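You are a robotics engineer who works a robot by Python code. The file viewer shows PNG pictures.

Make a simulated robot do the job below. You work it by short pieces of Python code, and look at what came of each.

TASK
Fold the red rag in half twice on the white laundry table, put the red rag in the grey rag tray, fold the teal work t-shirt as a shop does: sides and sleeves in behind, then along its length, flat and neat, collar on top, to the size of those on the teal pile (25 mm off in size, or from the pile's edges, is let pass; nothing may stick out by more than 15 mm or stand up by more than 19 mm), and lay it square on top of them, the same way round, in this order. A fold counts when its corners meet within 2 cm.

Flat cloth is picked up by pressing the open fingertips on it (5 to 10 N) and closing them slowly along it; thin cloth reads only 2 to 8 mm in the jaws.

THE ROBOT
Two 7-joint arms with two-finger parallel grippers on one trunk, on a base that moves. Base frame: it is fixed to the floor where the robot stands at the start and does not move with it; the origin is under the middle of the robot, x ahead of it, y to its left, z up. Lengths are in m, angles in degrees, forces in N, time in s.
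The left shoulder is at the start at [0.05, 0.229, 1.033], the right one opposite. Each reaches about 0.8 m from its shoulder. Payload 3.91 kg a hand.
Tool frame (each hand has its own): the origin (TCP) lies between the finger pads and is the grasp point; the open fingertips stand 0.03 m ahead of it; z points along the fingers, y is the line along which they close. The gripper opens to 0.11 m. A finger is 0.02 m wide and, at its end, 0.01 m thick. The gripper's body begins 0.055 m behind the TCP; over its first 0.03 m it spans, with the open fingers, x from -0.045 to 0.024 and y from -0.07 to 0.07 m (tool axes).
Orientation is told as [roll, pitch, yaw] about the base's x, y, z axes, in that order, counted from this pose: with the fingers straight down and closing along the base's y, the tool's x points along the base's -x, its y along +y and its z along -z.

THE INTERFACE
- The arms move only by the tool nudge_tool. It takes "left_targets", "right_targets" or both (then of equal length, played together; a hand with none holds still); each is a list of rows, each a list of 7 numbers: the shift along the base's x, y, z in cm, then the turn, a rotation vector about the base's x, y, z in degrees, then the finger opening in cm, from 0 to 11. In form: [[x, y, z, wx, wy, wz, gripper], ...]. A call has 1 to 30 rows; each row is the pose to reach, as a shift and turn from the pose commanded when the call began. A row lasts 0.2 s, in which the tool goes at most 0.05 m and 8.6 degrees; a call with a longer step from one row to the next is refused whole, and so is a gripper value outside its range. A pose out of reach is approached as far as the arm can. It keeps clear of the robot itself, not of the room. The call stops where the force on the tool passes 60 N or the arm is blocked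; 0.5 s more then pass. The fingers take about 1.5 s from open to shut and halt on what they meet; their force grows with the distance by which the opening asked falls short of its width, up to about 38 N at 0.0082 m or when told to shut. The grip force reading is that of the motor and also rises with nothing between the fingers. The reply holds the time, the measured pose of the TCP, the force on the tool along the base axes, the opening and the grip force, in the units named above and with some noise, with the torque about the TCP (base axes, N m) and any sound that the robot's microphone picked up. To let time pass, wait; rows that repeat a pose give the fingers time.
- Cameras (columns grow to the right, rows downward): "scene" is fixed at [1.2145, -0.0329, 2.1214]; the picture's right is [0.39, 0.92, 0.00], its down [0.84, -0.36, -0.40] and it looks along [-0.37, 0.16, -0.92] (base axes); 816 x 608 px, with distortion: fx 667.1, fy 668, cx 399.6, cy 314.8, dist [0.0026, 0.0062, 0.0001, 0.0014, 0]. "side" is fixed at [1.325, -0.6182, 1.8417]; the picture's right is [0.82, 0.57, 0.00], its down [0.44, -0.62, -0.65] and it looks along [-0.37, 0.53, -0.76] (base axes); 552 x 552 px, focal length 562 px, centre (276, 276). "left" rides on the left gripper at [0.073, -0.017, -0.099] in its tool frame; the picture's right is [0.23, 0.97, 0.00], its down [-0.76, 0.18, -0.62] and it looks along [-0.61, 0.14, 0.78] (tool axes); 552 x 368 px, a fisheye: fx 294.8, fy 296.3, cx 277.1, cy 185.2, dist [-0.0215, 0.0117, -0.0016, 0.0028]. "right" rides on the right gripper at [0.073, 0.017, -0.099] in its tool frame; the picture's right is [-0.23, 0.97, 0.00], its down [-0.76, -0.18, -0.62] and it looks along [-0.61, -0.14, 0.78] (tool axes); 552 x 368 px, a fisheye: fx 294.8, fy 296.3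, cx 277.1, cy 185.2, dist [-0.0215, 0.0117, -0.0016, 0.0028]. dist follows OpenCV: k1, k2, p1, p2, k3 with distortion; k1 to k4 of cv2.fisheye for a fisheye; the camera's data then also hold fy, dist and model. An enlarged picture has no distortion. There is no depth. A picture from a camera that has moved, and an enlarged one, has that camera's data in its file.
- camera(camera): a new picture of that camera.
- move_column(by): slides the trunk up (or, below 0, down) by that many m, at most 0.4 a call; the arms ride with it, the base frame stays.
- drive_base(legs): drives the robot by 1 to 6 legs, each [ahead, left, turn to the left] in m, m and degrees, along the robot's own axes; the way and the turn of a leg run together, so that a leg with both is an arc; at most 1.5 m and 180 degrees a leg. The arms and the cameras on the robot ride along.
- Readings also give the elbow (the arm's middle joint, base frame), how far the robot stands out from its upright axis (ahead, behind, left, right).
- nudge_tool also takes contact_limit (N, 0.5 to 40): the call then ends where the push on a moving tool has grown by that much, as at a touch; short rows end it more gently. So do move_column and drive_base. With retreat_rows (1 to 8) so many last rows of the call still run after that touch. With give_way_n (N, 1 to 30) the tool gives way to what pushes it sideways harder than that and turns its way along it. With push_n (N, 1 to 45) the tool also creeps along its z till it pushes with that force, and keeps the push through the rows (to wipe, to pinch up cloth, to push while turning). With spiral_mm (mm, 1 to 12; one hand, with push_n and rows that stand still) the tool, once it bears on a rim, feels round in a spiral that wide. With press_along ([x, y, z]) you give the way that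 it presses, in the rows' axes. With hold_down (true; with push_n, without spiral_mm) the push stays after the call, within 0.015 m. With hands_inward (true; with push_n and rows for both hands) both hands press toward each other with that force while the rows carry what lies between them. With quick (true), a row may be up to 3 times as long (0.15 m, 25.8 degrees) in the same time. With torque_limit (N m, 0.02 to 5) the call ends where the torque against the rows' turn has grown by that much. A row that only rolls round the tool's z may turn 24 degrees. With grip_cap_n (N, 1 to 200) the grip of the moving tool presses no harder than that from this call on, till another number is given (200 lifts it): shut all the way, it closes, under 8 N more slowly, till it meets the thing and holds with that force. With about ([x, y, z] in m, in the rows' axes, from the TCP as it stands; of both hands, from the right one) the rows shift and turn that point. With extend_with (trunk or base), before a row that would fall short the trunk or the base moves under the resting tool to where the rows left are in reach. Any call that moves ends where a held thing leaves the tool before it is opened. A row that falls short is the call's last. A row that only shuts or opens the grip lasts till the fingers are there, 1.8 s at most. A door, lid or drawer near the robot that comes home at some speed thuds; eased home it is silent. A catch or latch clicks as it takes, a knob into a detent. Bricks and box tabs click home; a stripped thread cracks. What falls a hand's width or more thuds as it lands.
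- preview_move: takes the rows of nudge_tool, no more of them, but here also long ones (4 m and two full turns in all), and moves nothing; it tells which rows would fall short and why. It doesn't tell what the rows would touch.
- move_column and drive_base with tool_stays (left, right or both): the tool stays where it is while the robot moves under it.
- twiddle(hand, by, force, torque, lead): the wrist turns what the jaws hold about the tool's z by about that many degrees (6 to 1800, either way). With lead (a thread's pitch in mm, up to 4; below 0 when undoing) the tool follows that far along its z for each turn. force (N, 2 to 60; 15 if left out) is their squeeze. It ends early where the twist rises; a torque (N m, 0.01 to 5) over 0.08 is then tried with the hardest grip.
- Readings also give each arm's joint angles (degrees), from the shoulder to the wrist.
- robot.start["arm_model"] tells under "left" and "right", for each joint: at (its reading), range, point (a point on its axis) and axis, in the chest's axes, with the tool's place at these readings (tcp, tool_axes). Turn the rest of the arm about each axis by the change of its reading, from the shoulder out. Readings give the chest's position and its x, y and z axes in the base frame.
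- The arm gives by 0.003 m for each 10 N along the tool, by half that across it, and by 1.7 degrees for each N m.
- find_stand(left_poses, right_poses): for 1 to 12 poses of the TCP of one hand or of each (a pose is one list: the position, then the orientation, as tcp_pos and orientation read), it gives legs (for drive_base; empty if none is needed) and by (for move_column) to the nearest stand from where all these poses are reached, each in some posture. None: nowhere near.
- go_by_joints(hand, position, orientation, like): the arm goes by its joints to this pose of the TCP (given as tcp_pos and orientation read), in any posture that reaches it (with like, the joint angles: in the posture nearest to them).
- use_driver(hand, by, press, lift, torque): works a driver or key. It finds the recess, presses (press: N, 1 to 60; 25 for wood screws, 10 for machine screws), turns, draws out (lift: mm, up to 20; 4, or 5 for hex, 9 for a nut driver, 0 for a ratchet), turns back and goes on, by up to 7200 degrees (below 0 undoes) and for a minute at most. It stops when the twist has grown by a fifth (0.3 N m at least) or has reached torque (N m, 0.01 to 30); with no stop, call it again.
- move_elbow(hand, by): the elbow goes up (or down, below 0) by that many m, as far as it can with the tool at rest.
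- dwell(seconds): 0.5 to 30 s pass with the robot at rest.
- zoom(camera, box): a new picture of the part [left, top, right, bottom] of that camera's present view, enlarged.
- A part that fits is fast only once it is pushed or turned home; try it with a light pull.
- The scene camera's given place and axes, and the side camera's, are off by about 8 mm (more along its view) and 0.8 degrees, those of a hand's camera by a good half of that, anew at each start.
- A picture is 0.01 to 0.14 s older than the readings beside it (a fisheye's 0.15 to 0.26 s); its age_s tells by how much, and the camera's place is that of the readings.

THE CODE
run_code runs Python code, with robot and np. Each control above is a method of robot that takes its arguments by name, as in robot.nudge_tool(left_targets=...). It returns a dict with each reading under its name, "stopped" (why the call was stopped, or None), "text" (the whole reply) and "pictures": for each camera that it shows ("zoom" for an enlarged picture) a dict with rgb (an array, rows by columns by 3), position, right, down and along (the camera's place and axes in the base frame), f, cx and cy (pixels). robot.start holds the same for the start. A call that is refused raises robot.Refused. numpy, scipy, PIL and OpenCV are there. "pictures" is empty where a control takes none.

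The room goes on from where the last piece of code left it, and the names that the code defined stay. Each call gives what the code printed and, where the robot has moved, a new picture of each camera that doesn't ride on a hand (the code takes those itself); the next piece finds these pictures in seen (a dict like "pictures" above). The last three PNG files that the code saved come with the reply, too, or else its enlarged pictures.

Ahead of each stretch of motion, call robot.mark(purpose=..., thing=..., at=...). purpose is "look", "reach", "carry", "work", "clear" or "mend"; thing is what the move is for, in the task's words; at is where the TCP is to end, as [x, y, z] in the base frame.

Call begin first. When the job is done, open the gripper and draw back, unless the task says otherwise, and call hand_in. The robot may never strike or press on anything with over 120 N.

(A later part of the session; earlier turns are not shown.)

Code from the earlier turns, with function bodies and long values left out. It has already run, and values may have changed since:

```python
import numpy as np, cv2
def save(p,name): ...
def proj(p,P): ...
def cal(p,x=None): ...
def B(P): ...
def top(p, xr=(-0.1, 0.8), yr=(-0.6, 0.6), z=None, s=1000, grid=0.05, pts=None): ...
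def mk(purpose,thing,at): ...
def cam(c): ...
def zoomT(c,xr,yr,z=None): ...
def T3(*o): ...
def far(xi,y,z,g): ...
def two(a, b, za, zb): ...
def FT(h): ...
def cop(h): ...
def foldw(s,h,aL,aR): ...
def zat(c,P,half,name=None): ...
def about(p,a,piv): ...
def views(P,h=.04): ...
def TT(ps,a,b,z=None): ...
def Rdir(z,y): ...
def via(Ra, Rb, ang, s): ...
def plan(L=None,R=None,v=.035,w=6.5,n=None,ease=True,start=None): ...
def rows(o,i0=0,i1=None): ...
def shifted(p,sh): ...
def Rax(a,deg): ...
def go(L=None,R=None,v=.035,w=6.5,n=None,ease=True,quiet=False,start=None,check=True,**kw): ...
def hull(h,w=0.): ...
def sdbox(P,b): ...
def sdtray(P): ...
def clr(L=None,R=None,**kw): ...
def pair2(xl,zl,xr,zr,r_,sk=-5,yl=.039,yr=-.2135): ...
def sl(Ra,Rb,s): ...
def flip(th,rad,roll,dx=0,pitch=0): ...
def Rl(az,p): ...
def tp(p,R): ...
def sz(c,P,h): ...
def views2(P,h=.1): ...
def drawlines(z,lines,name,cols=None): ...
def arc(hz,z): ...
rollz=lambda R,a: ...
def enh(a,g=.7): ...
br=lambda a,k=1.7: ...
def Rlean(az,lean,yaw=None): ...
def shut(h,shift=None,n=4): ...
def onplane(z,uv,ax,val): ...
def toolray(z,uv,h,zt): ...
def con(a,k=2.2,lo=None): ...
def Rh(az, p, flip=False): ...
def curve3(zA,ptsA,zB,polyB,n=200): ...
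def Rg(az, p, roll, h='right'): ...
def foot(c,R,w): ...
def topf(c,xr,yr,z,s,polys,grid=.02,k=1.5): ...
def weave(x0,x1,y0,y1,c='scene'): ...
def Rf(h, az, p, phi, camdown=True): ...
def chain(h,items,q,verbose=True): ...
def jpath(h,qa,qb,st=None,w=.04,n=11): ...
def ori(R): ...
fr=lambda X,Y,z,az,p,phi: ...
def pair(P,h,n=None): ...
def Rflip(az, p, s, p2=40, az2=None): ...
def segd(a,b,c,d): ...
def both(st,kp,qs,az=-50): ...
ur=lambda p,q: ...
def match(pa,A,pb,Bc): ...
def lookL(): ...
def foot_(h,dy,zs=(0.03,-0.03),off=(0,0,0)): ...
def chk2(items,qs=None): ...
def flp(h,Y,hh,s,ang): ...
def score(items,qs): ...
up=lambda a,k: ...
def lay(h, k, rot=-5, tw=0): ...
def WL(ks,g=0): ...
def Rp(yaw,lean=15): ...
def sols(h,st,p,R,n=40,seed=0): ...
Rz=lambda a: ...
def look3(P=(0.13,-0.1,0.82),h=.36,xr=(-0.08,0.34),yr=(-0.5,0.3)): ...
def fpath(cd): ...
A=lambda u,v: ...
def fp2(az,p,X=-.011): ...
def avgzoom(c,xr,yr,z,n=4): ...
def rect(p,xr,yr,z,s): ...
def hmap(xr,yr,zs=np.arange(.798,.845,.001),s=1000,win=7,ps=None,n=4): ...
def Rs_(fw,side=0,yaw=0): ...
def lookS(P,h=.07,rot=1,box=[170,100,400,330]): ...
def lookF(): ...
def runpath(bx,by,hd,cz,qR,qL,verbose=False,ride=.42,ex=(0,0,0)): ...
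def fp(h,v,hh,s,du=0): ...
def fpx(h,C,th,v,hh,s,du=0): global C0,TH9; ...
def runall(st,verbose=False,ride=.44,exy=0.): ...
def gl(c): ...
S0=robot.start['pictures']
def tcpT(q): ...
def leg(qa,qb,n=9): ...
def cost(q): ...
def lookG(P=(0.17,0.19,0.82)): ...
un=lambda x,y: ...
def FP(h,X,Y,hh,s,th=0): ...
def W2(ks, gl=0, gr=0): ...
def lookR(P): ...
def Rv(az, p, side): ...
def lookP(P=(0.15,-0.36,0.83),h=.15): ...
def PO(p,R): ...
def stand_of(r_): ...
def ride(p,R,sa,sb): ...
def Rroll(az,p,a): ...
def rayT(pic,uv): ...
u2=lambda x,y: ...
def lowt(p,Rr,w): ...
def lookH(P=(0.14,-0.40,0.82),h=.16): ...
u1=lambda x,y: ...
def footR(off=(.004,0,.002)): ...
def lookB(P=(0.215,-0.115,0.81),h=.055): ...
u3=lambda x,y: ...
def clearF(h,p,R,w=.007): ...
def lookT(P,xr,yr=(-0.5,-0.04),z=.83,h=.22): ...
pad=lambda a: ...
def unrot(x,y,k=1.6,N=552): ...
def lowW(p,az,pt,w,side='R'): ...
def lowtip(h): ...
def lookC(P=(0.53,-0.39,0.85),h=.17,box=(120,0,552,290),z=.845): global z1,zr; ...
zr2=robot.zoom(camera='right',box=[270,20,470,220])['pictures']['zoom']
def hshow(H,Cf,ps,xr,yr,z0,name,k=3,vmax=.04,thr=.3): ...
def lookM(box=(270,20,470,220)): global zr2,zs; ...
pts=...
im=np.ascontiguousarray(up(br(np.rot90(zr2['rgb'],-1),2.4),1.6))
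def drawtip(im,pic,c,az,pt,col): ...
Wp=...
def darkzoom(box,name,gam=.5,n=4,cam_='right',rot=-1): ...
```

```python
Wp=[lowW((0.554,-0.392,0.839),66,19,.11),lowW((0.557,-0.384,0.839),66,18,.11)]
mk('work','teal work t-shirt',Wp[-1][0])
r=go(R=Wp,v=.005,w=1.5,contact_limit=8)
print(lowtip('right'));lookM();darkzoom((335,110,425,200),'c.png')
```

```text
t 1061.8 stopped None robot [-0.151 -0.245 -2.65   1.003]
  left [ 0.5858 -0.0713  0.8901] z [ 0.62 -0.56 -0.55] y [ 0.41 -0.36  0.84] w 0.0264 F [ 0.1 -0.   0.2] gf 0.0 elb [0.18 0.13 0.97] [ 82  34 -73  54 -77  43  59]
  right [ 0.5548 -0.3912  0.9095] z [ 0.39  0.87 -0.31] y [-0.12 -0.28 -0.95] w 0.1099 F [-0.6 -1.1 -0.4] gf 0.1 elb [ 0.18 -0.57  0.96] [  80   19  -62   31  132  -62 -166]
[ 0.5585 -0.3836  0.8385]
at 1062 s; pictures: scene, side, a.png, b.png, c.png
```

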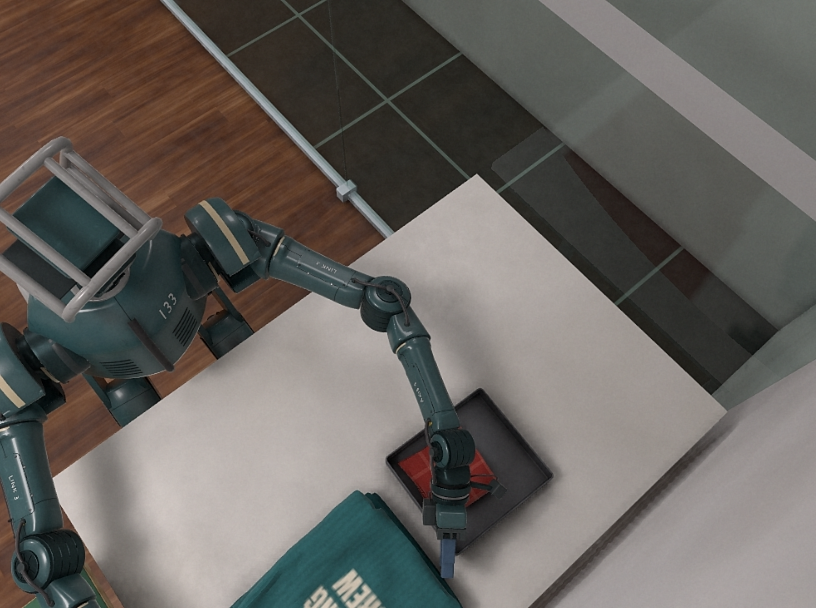

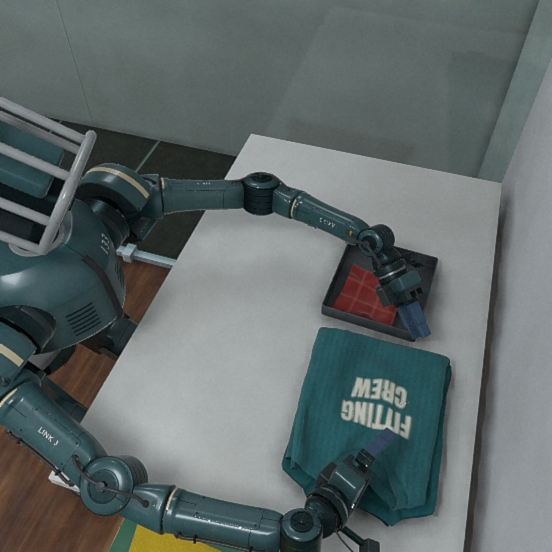

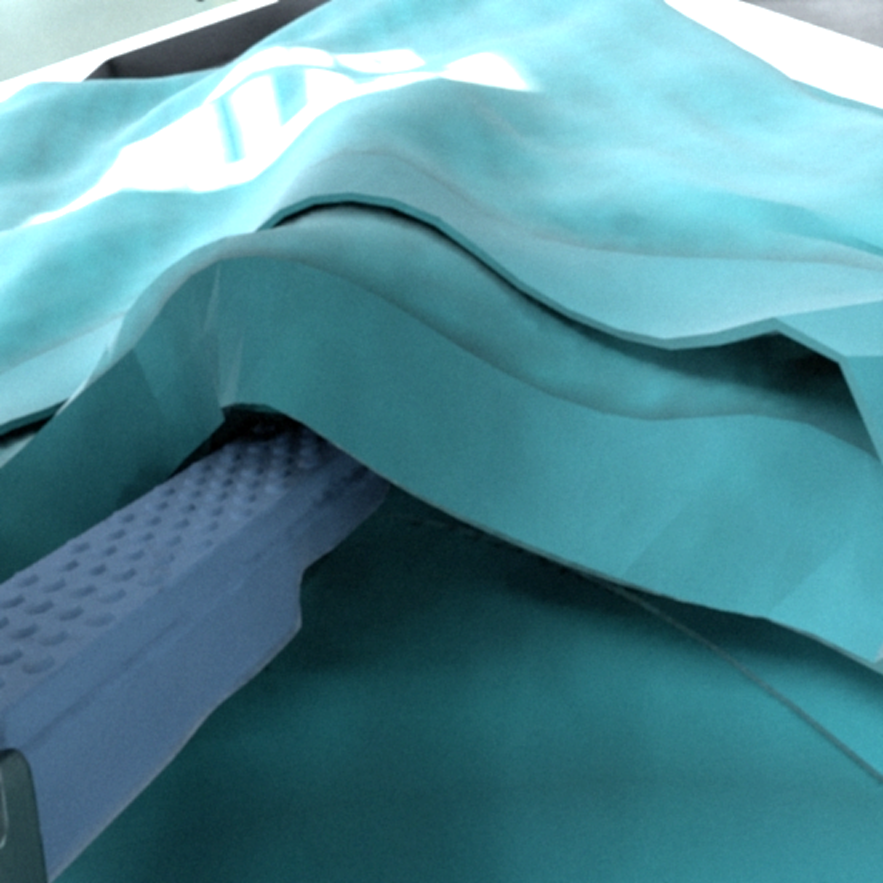

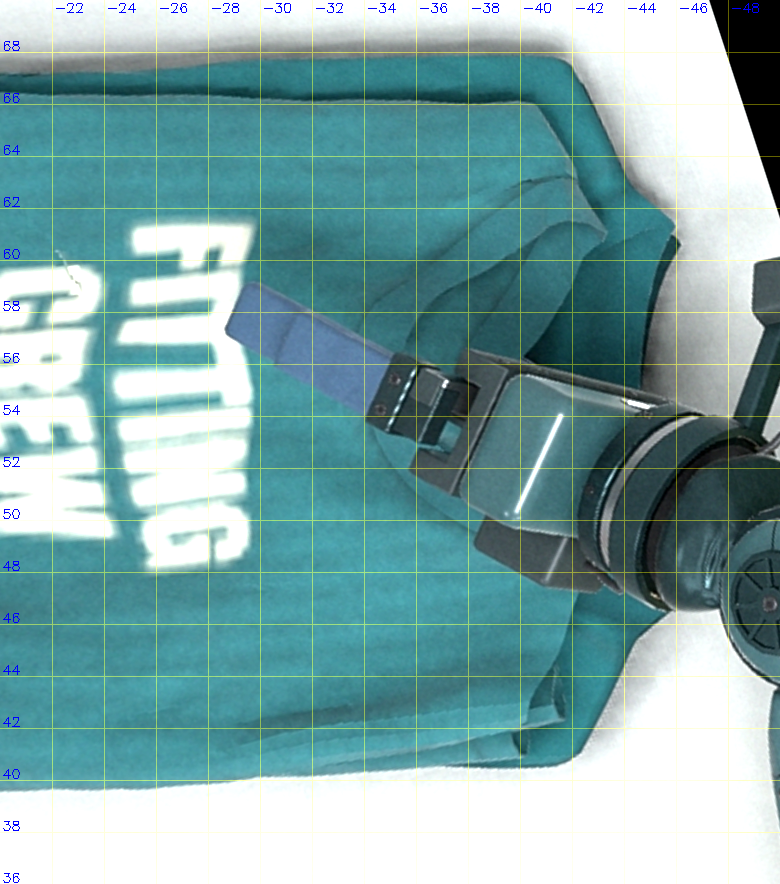

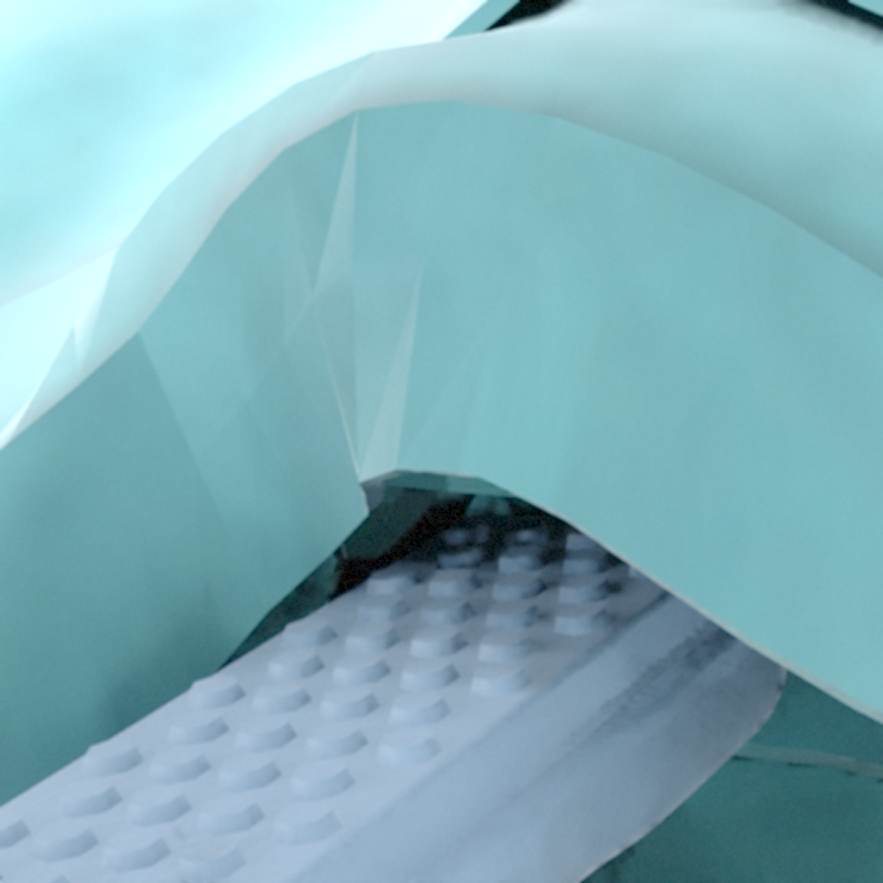

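```python
Wp=[lowW((0.555,-0.392,0.842),66,18,.11),lowW((0.549,-0.410,0.845),66,19,.11),lowW((0.543,-0.435,0.847),66,20,.11)]
mk('mend','teal work t-shirt',Wp[-1][0])
r=go(R=Wp,v=.008,w=1.5)
print(lowtip('right'));lookM((250,20,470,240))
```

```text
t 1063.7 stopped None robot [-0.151 -0.245 -2.65   1.003]
  left [ 0.5857 -0.0714  0.8901] z [ 0.62 -0.56 -0.55] y [ 0.41 -0.36  0.84] w 0.0264 F [0.  0.  0.2] gf 0.0 elb [0.18 0.13 0.97] [ 82  34 -73  54 -77  43  59]
  right [ 0.5403 -0.4406  0.9191] z [ 0.38  0.86 -0.34] y [-0.14 -0.31 -0.94] w 0.1099 F [-0.5 -0.7 -0.7] gf 0.1 elb [ 0.17 -0.6   0.96] [  80   25  -61   35  130  -67 -164]
[ 0.5424 -0.4347  0.8478]
at 1064 s; pictures: scene, side, a.png, b.png
```

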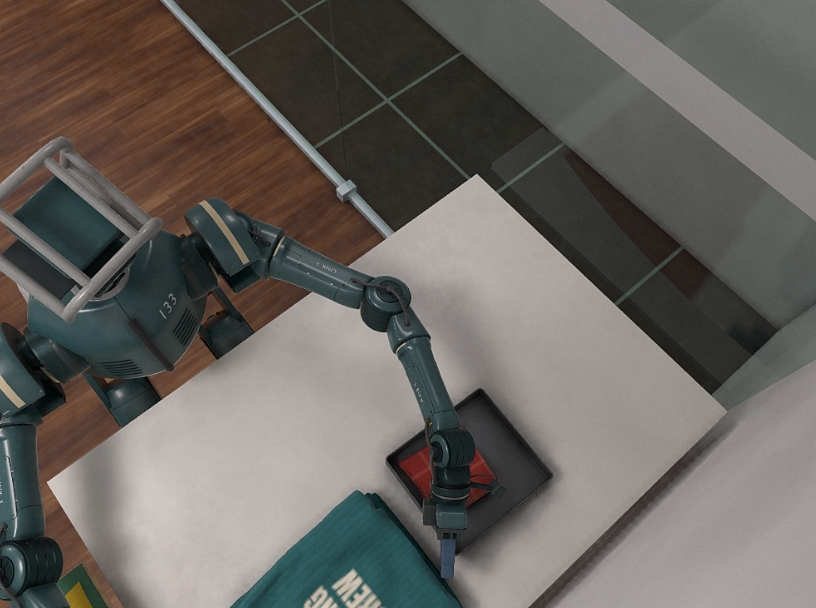

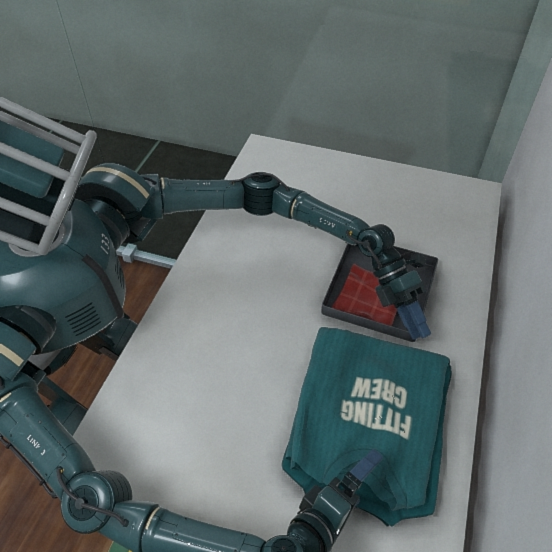

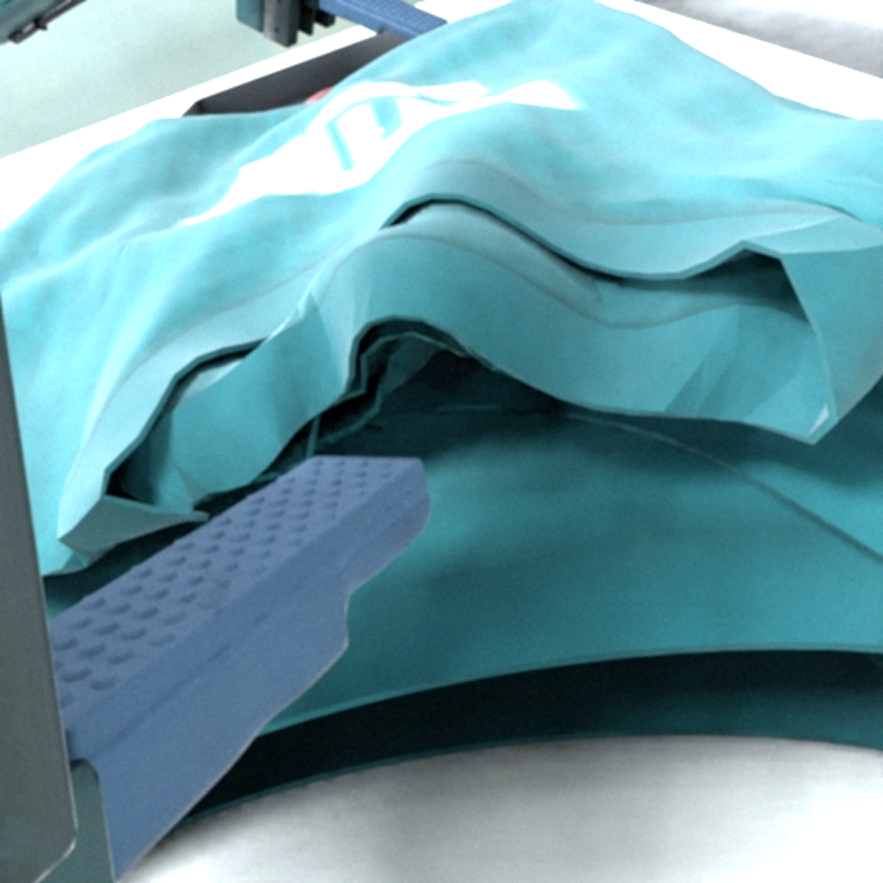

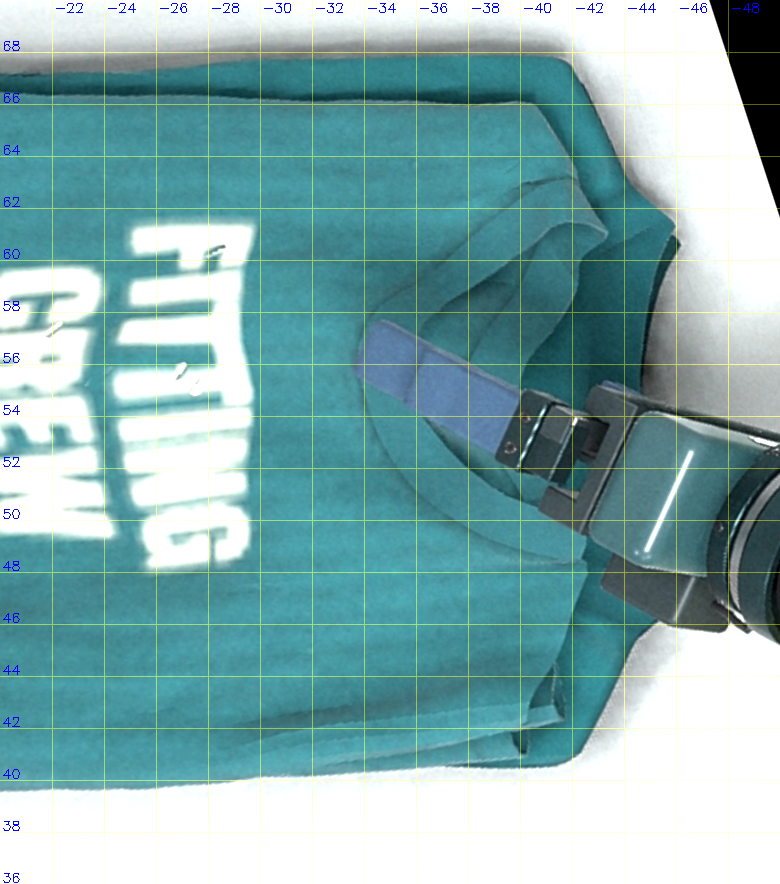

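```python
for xy in [(325,445),(378,412),(388,370),(408,337),(440,348),(470,357),(510,378),(565,403),(205,517),(60,540),(815,440)]:
    print(xy,[onplane(zr2,unrot(*xy),1,Y).round(3) for Y in (-.39,-.40)],onplane(zr2,unrot(*xy),2,.8405).round(3))
darkzoom((325,115,405,195),'a.png',gam=.45,n=6)
```

```text
(325, 445) [array([ 0.527, -0.39 ,  0.832]), array([ 0.53 , -0.4  ,  0.838])] [ 0.531 -0.404  0.84 ]
(378, 412) [array([ 0.541, -0.39 ,  0.836]), array([ 0.543, -0.4  ,  0.842])] [ 0.542 -0.397  0.84 ]
(388, 370) [array([ 0.547, -0.39 ,  0.845]), array([ 0.548, -0.4  ,  0.85 ])] [ 0.545 -0.381  0.84 ]
(408, 337) [array([ 0.553, -0.39 ,  0.851]), array([ 0.554, -0.4  ,  0.856])] [ 0.551 -0.369  0.84 ]
(440, 348) [array([ 0.558, -0.39 ,  0.847]), array([ 0.559, -0.4  ,  0.852])] [ 0.557 -0.378  0.84 ]
(470, 357) [array([ 0.564, -0.39 ,  0.843]), array([ 0.564, -0.4  ,  0.849])] [ 0.563 -0.385  0.84 ]
(510, 378) [array([ 0.57 , -0.39 ,  0.836]), array([ 0.57 , -0.4  ,  0.842])] [ 0.57  -0.397  0.84 ]
(565, 403) [array([ 0.578, -0.39 ,  0.828]), array([ 0.578, -0.4  ,  0.834])] [ 0.578 -0.41   0.84 ]
(205, 517) [array([ 0.495, -0.39 ,  0.822]), array([ 0.499, -0.4  ,  0.829])] [ 0.507 -0.417  0.84 ]
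(60, 540) [array([ 0.458, -0.39 ,  0.826]), array([ 0.465, -0.4  ,  0.832])] [ 0.473 -0.413  0.84 ]
(815, 440) [array([ 0.621, -0.39 ,  0.806]), array([ 0.618, -0.4  ,  0.814])] [ 0.609 -0.435  0.84 ]
at 1064 s; pictures: a.png
```

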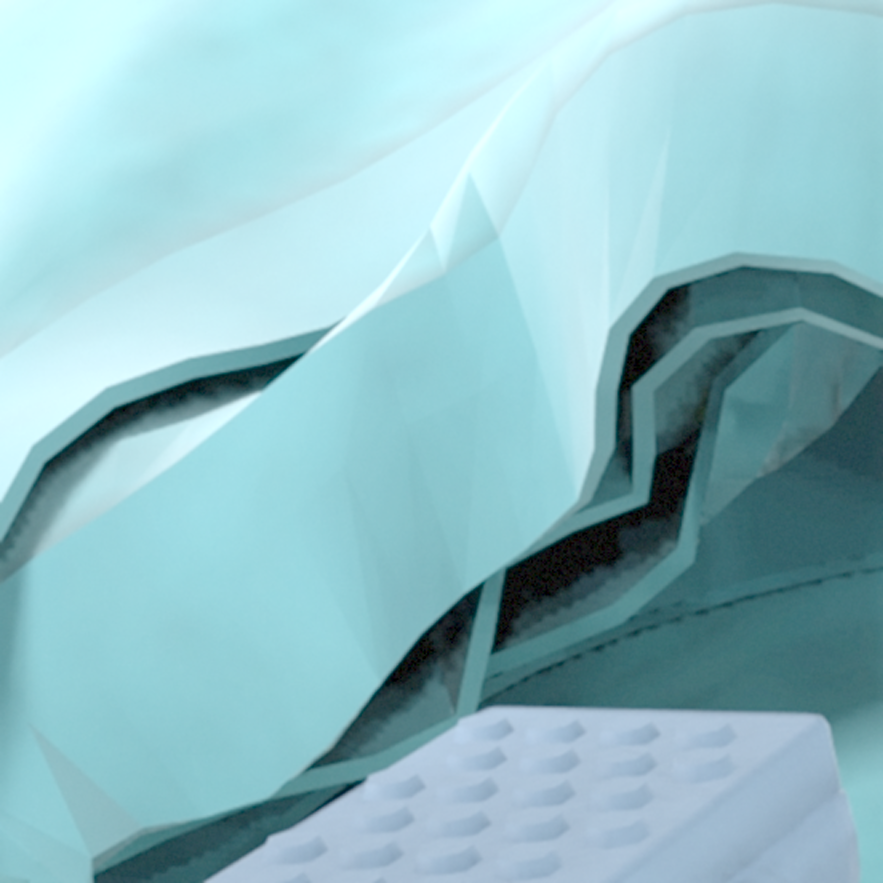

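```python
Wp=[lowW((0.525,-0.432,0.868),69,23,.11),lowW((0.48,-0.408,0.88),75,27,.11),lowW((0.453,-0.380,0.872),80,30,.11)]
clr(R=Wp)
mk('reach','teal work t-shirt',lowW((0.453,-0.380,0.85),80,30,.11)[0])
r=go(R=Wp,v=.02,w=4,quiet=True)
r=go(R=[lowW((0.453,-0.380,0.842),80,30,.11)],v=.004,contact_limit=3)
print(lowtip('right'));lookM((200,0,500,300))
xr=(0.36,0.70);yr=(-0.5,-0.2)
zz=zoomT('scene',xr,yr,.85);save(br(top(zz,xr,yr,.85,2600,.02),1.8),'c.png')
```

```text
clear {'right': {'fing-pile': 0.016}}
t 1068.0 stopped stopped in row 9 (right hand): the force on the tool changed by as much as was asked; the commanded pose now lies on the row's line, as far along as the tool got robot [-0.151 -0.245 -2.65   1.004]
  left [ 0.5855 -0.0713  0.8902] z [ 0.62 -0.56 -0.55] y [ 0.41 -0.36  0.84] w 0.0264 F [ 0.2 -0.1  0.4] gf 0.0 elb [0.18 0.13 0.97] [ 81  34 -73  54 -77  43  59]
  right [ 0.4539 -0.374   0.918 ] z [ 0.15  0.85 -0.5 ] y [-0.08 -0.49 -0.87] w 0.1096 F [-0.1 -0.7  1.7] gf 0.0 elb [ 0.15 -0.64  0.97] [  81   33  -70   64  127  -66 -152]
[ 0.4531 -0.3805  0.8469]
at 1068 s; pictures: scene, side, a.png, b.png, c.png
```

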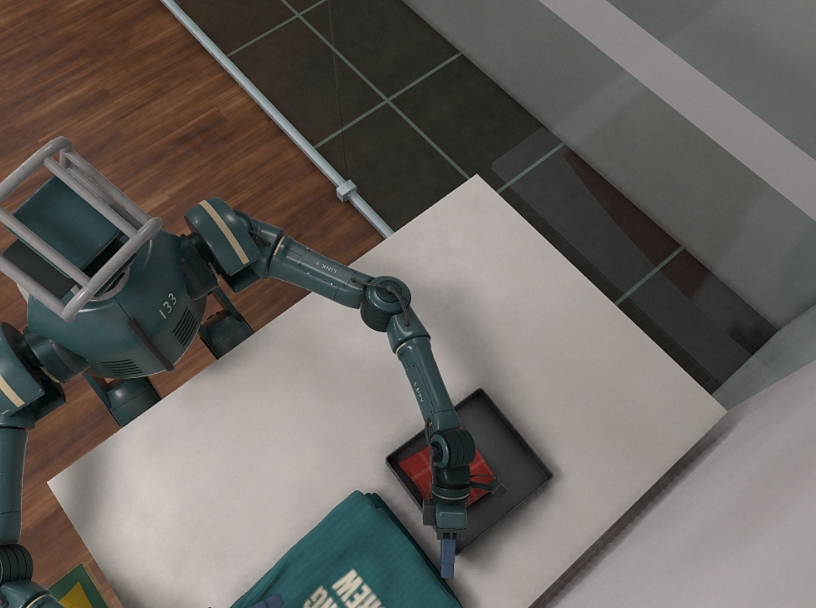

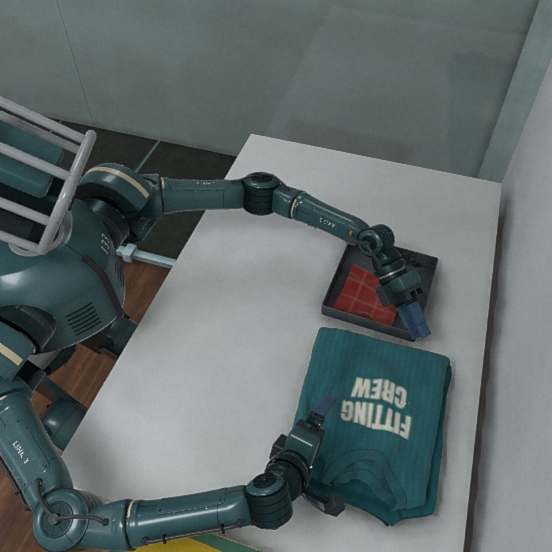

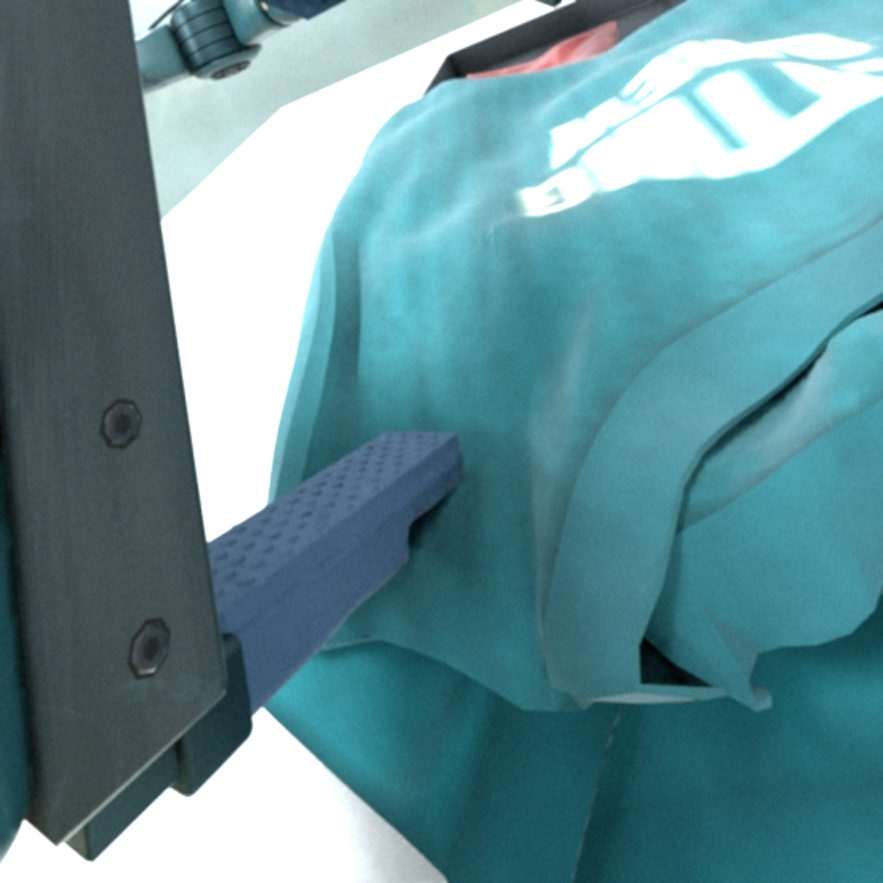

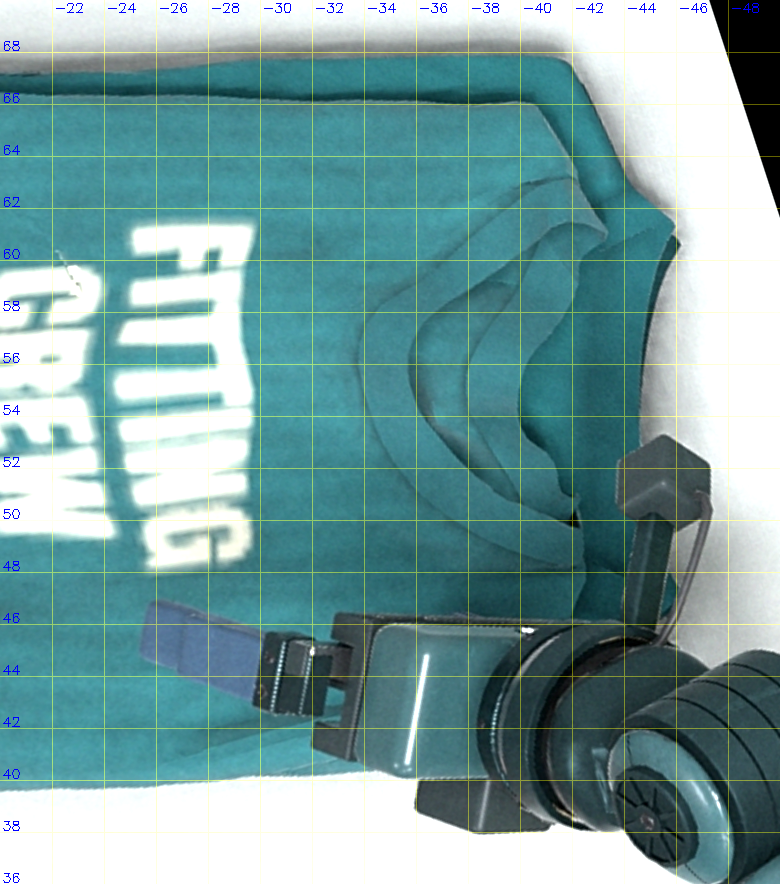

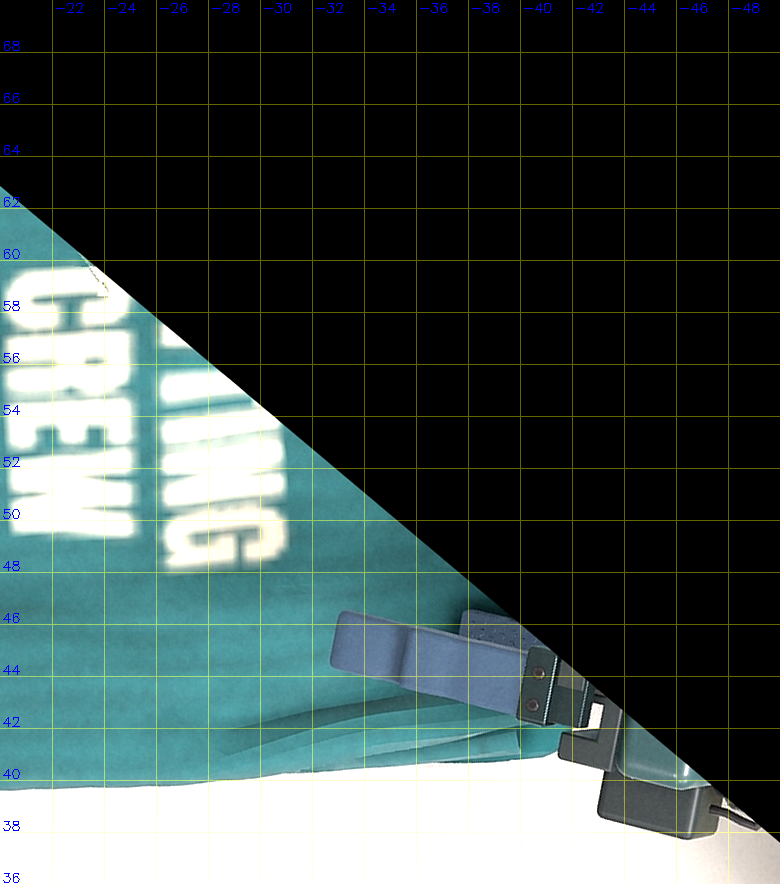

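```python
c=lowtip('right');W2=lowW(c+[-.018,-.005,0],80,30,.11)
mk('work','teal work t-shirt',W2[0])
r=go(R=[W2],v=.003,push_n=3,press_along=[0,0,-1],hold_down=True)
print(lowtip('right'));lookM((200,0,500,300))
zz=zoomT('scene',xr,yr,.85);save(br(top(zz,xr,yr,.85,2600,.02),1.8),'c.png')
```

```text
t 1070.0 stopped None robot [-0.151 -0.245 -2.65   1.004]
  left [ 0.5856 -0.0713  0.8903] z [ 0.62 -0.56 -0.55] y [ 0.41 -0.36  0.84] w 0.0264 F [-0.  -0.1  0.2] gf 0.0 elb [0.18 0.13 0.97] [ 81  34 -73  54 -77  43  59]
  right [ 0.4369 -0.3783  0.9173] z [ 0.15  0.86 -0.5 ] y [-0.08 -0.49 -0.87] w 0.1096 F [1.9 0.  2.9] gf 0.1 elb [ 0.14 -0.66  0.96] [  79   37  -69   70  127  -64 -150]
[ 0.4362 -0.3843  0.8461]
at 1070 s; pictures: scene, side, a.png, b.png, c.png
```

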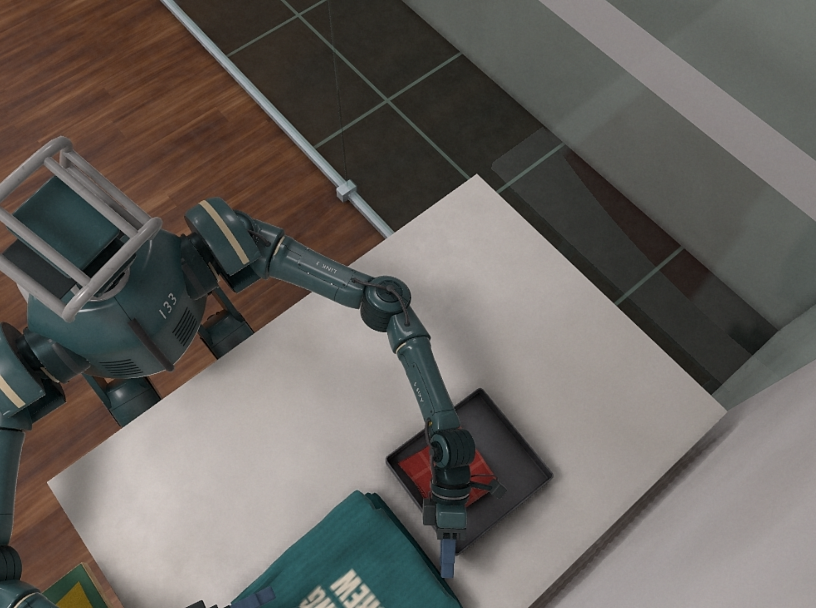

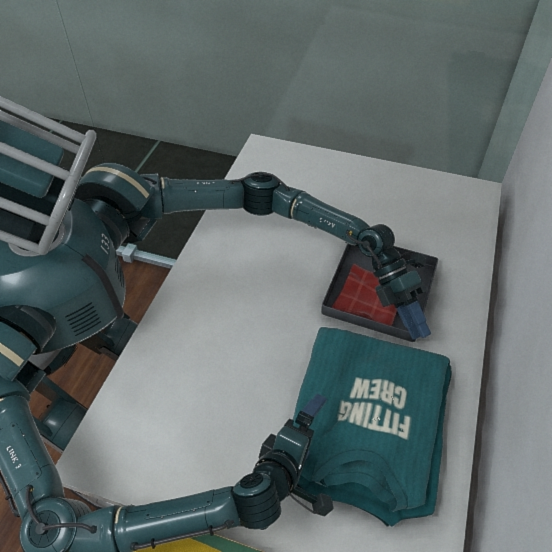

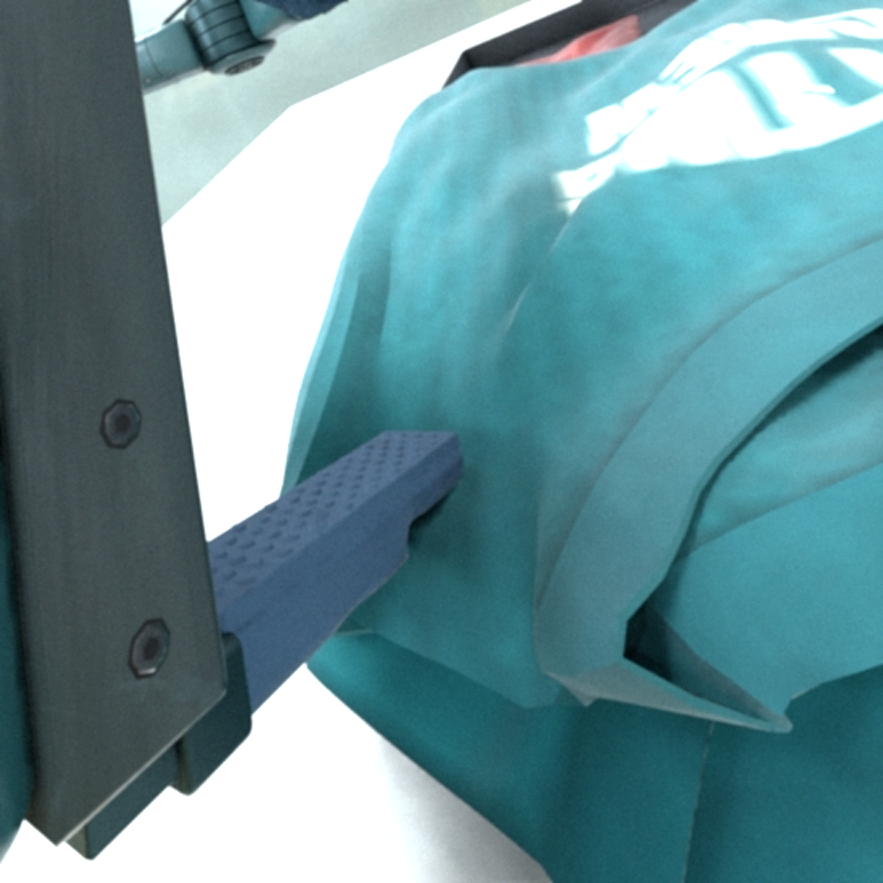

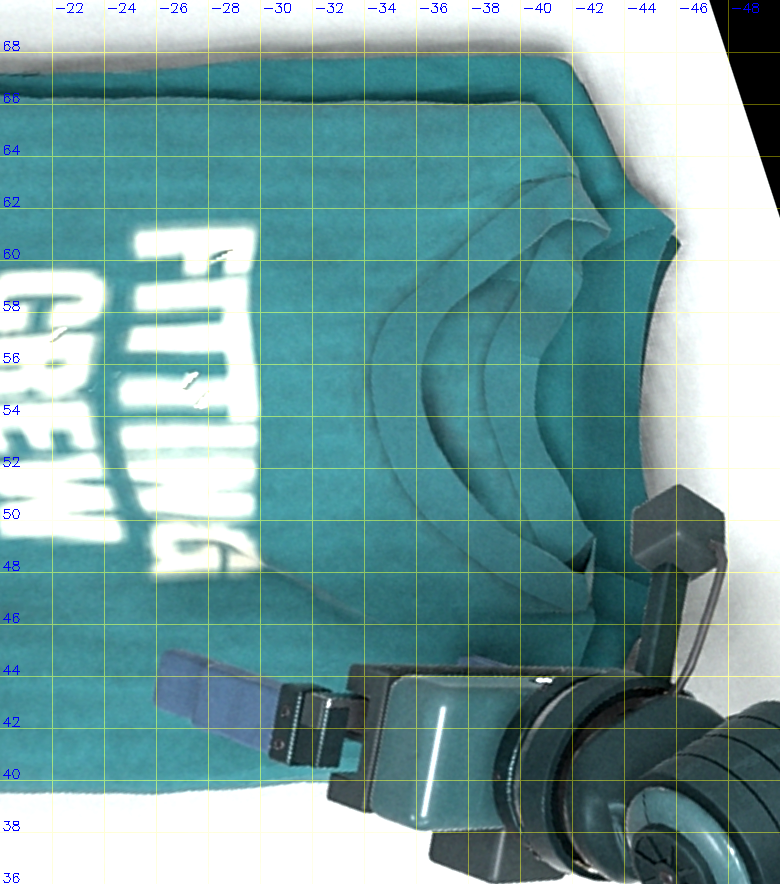

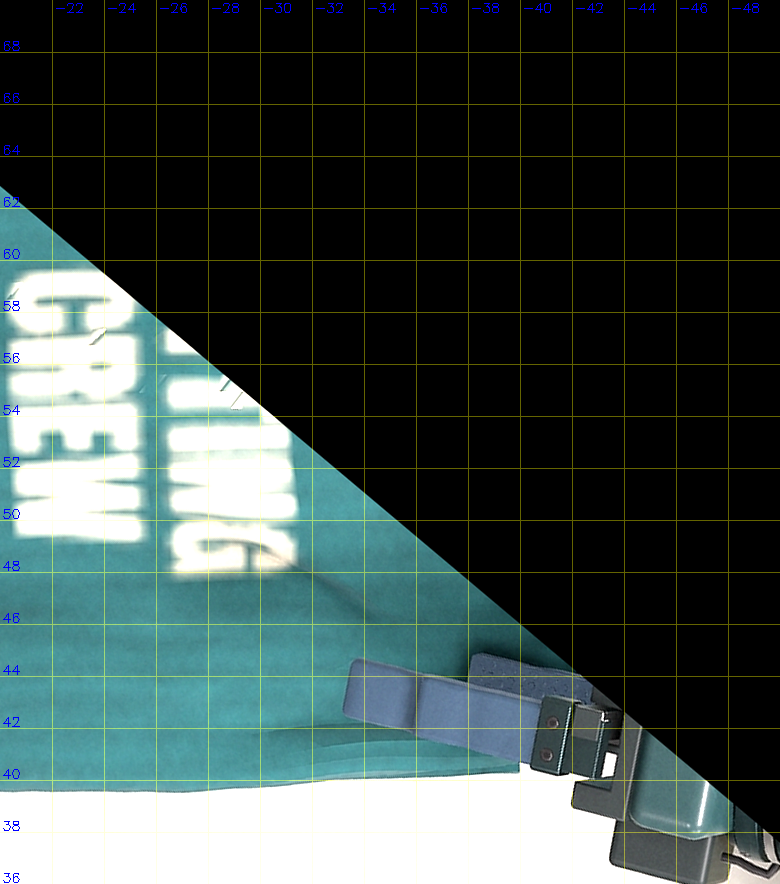

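```python
c=lowtip('right')
Wp=[lowW(c+[0,0,.022],80,30,.11),lowW((0.415,-0.35,0.895),65,27,.11),lowW((0.385,-0.275,0.90),35,22,.11)]
mk('clear','teal work t-shirt',Wp[-1][0])
r=go(R=Wp,v=.025,w=5)
xr=(0.37,0.69);yr=(-0.47,-0.07)
H,Cf,ps=hmap(xr,yr,zs=np.arange(.825,.895,.001));hshow(H,Cf,ps,xr,yr,.838,'a.png',vmax=.05,k=3)
print(np.percentile(H[Cf>.5]-.838,[5,25,50,75,95,99]))
zz=zoomT('side',(0.35,0.71),(-0.5,-0.05),.85);save(br(top(zz,(0.35,0.71),(-0.5,-0.05),.85,2200,.02),1.8),'b.png')
zr=cam('right');save(up(br(np.rot90(zr['rgb'],-1),2),2),'c.png')
```

```text
t 1072.8 stopped None robot [-0.151 -0.245 -2.65   1.003]
  left [ 0.5858 -0.0713  0.8902] z [ 0.62 -0.56 -0.55] y [ 0.41 -0.36  0.84] w 0.0264 F [-0.2 -0.2  0.2] gf 0.0 elb [0.18 0.13 0.97] [ 82  34 -73  54 -77  43  59]
  right [ 0.382  -0.2777  0.9703] z [ 0.76  0.53 -0.38] y [-0.32 -0.21 -0.93] w 0.1099 F [-0.  -1.1 -0.6] gf 0.0 elb [ 0.14 -0.66  1.01] [ 90  37 -83 114  41 -48 -31]
[-0.004  0.016  0.024  0.031  0.045  0.057]
at 1073 s; pictures: scene, side, a.png, b.png, c.png
```

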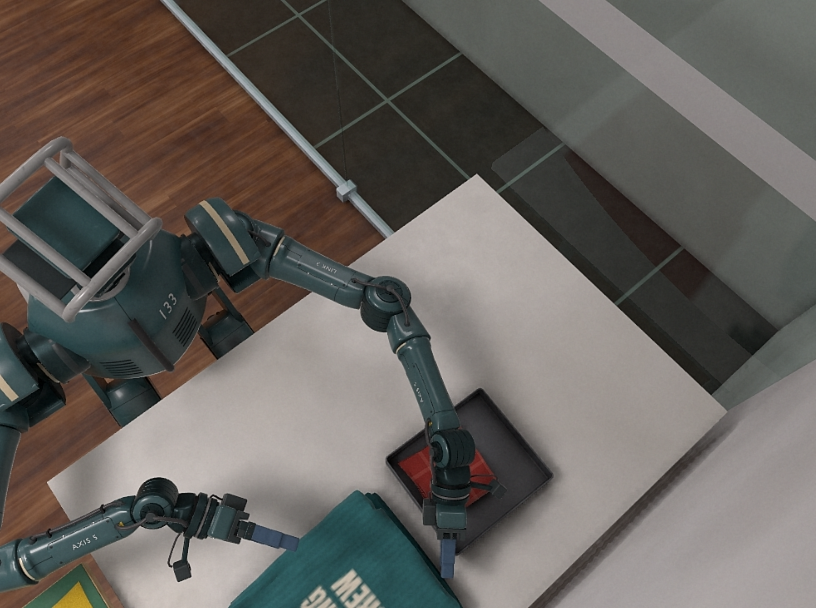

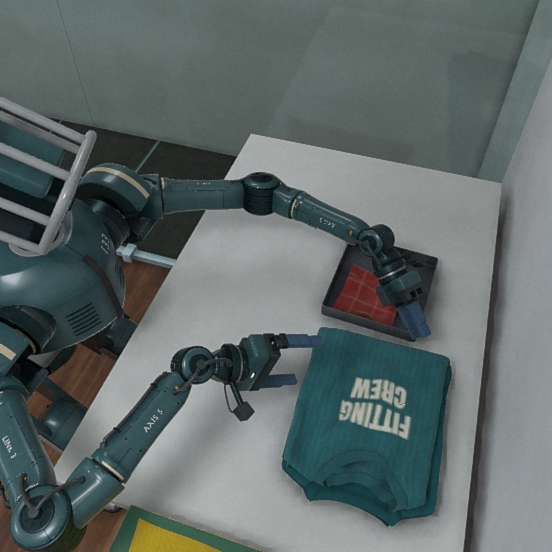

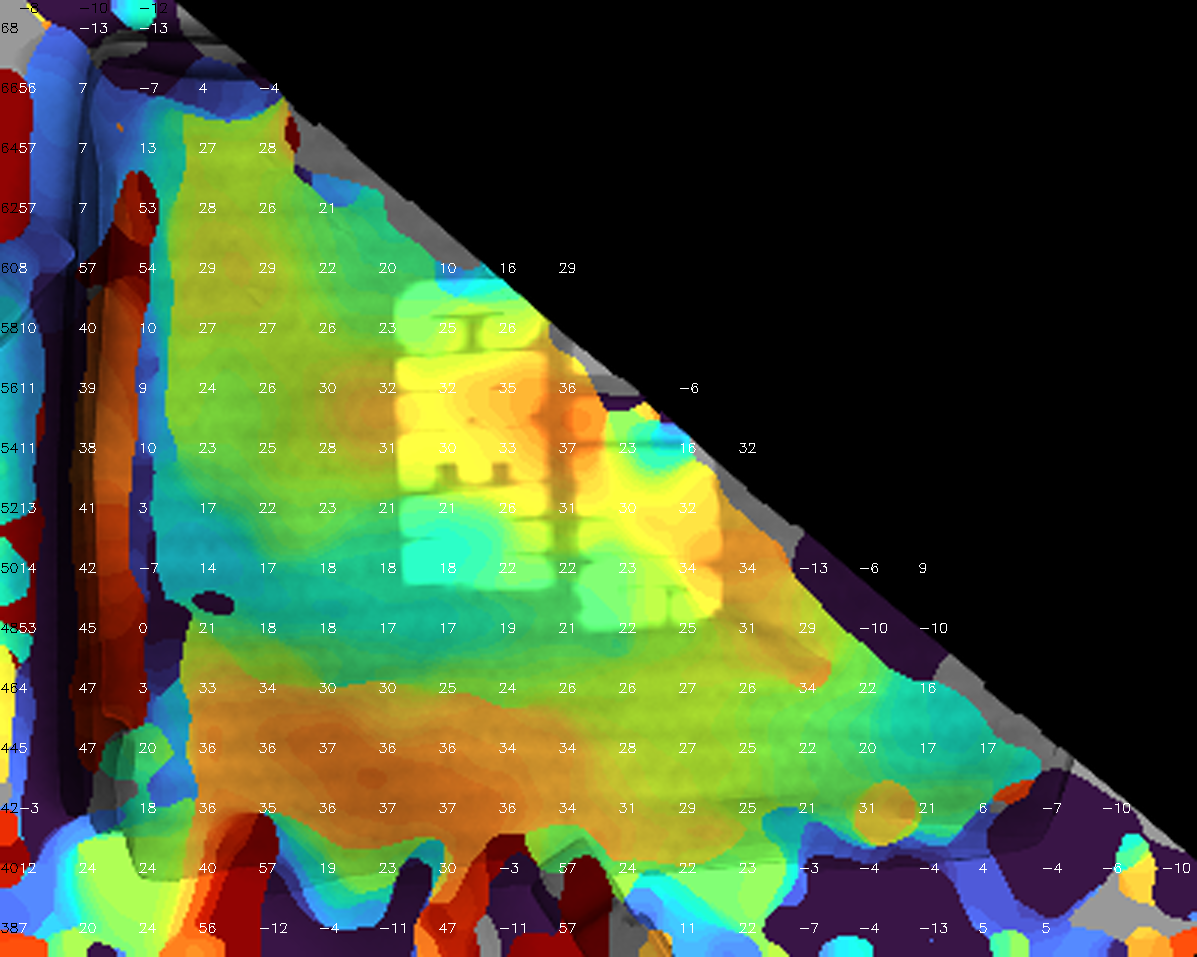

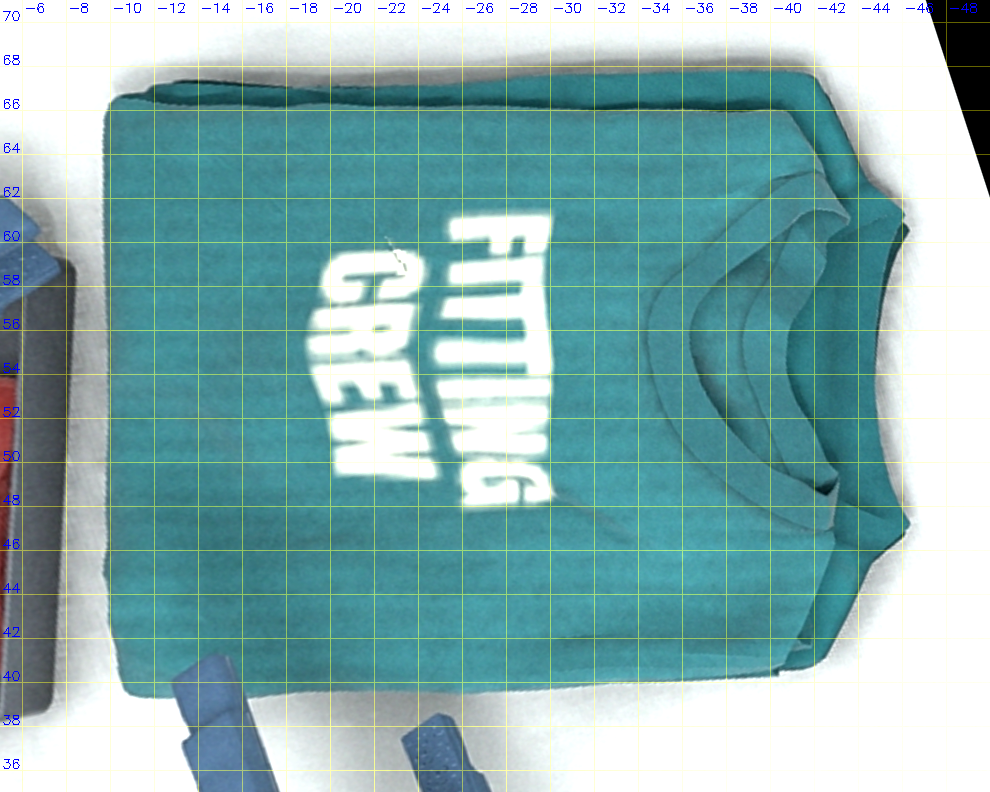

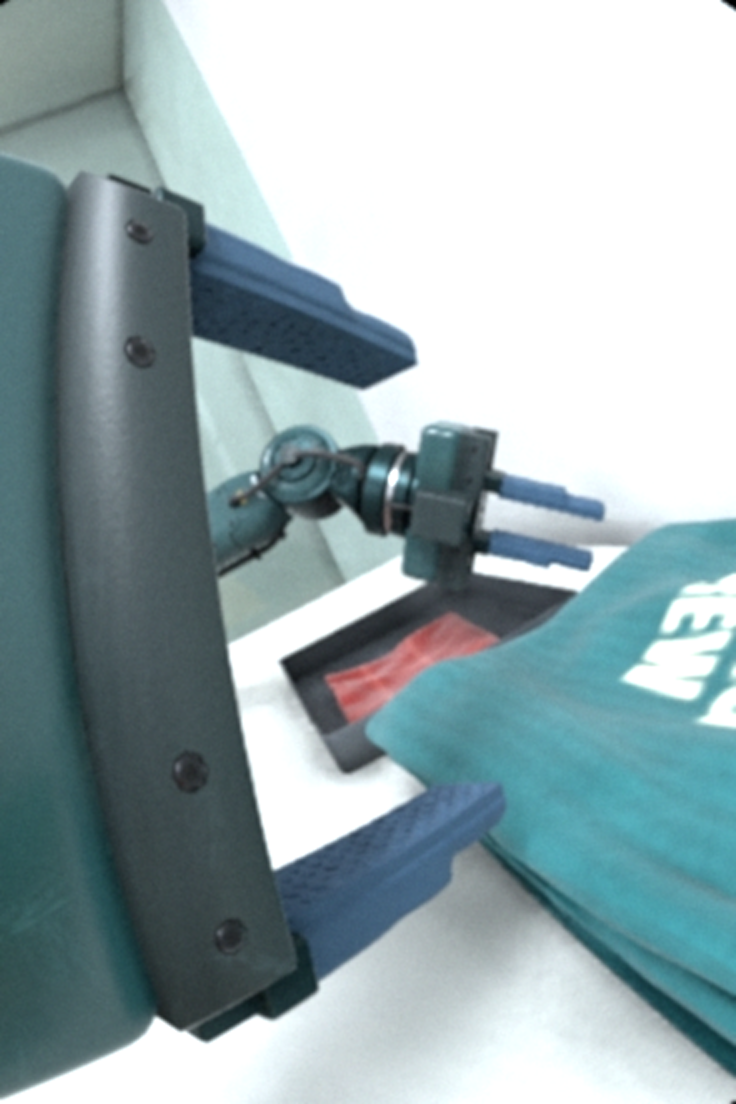

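```python
xr=(0.36,0.70);yr=(-0.2,-0.06)
zz=zoomT('scene',xr,yr,.85);A=br(top(zz,xr,yr,.85,2600,.01),1.8)
zz=zoomT('side',xr,yr,.85);A2=br(top(zz,xr,yr,.85,2600,.01),1.8)
save(np.hstack([A,A2]),'a.png')
yr=(-0.48,-0.34)
zz=zoomT('side',xr,yr,.842);A=br(top(zz,xr,yr,.842,2600,.01),1.8);A2=br(top(zz,xr,yr,.822,2600,.01),1.8)
save(np.hstack([A,A2]),'b.png')
p0=dict(S0['side'] if 'side' in S0 else S0['pictures']['side']);p0['cam']='side'
save(br(top(p0,(0.35,0.71),(-0.5,-0.05),.826,2000,.02),1.8),'c.png')
```

```text
at 1073 s; pictures: a.png, b.png, c.png
```

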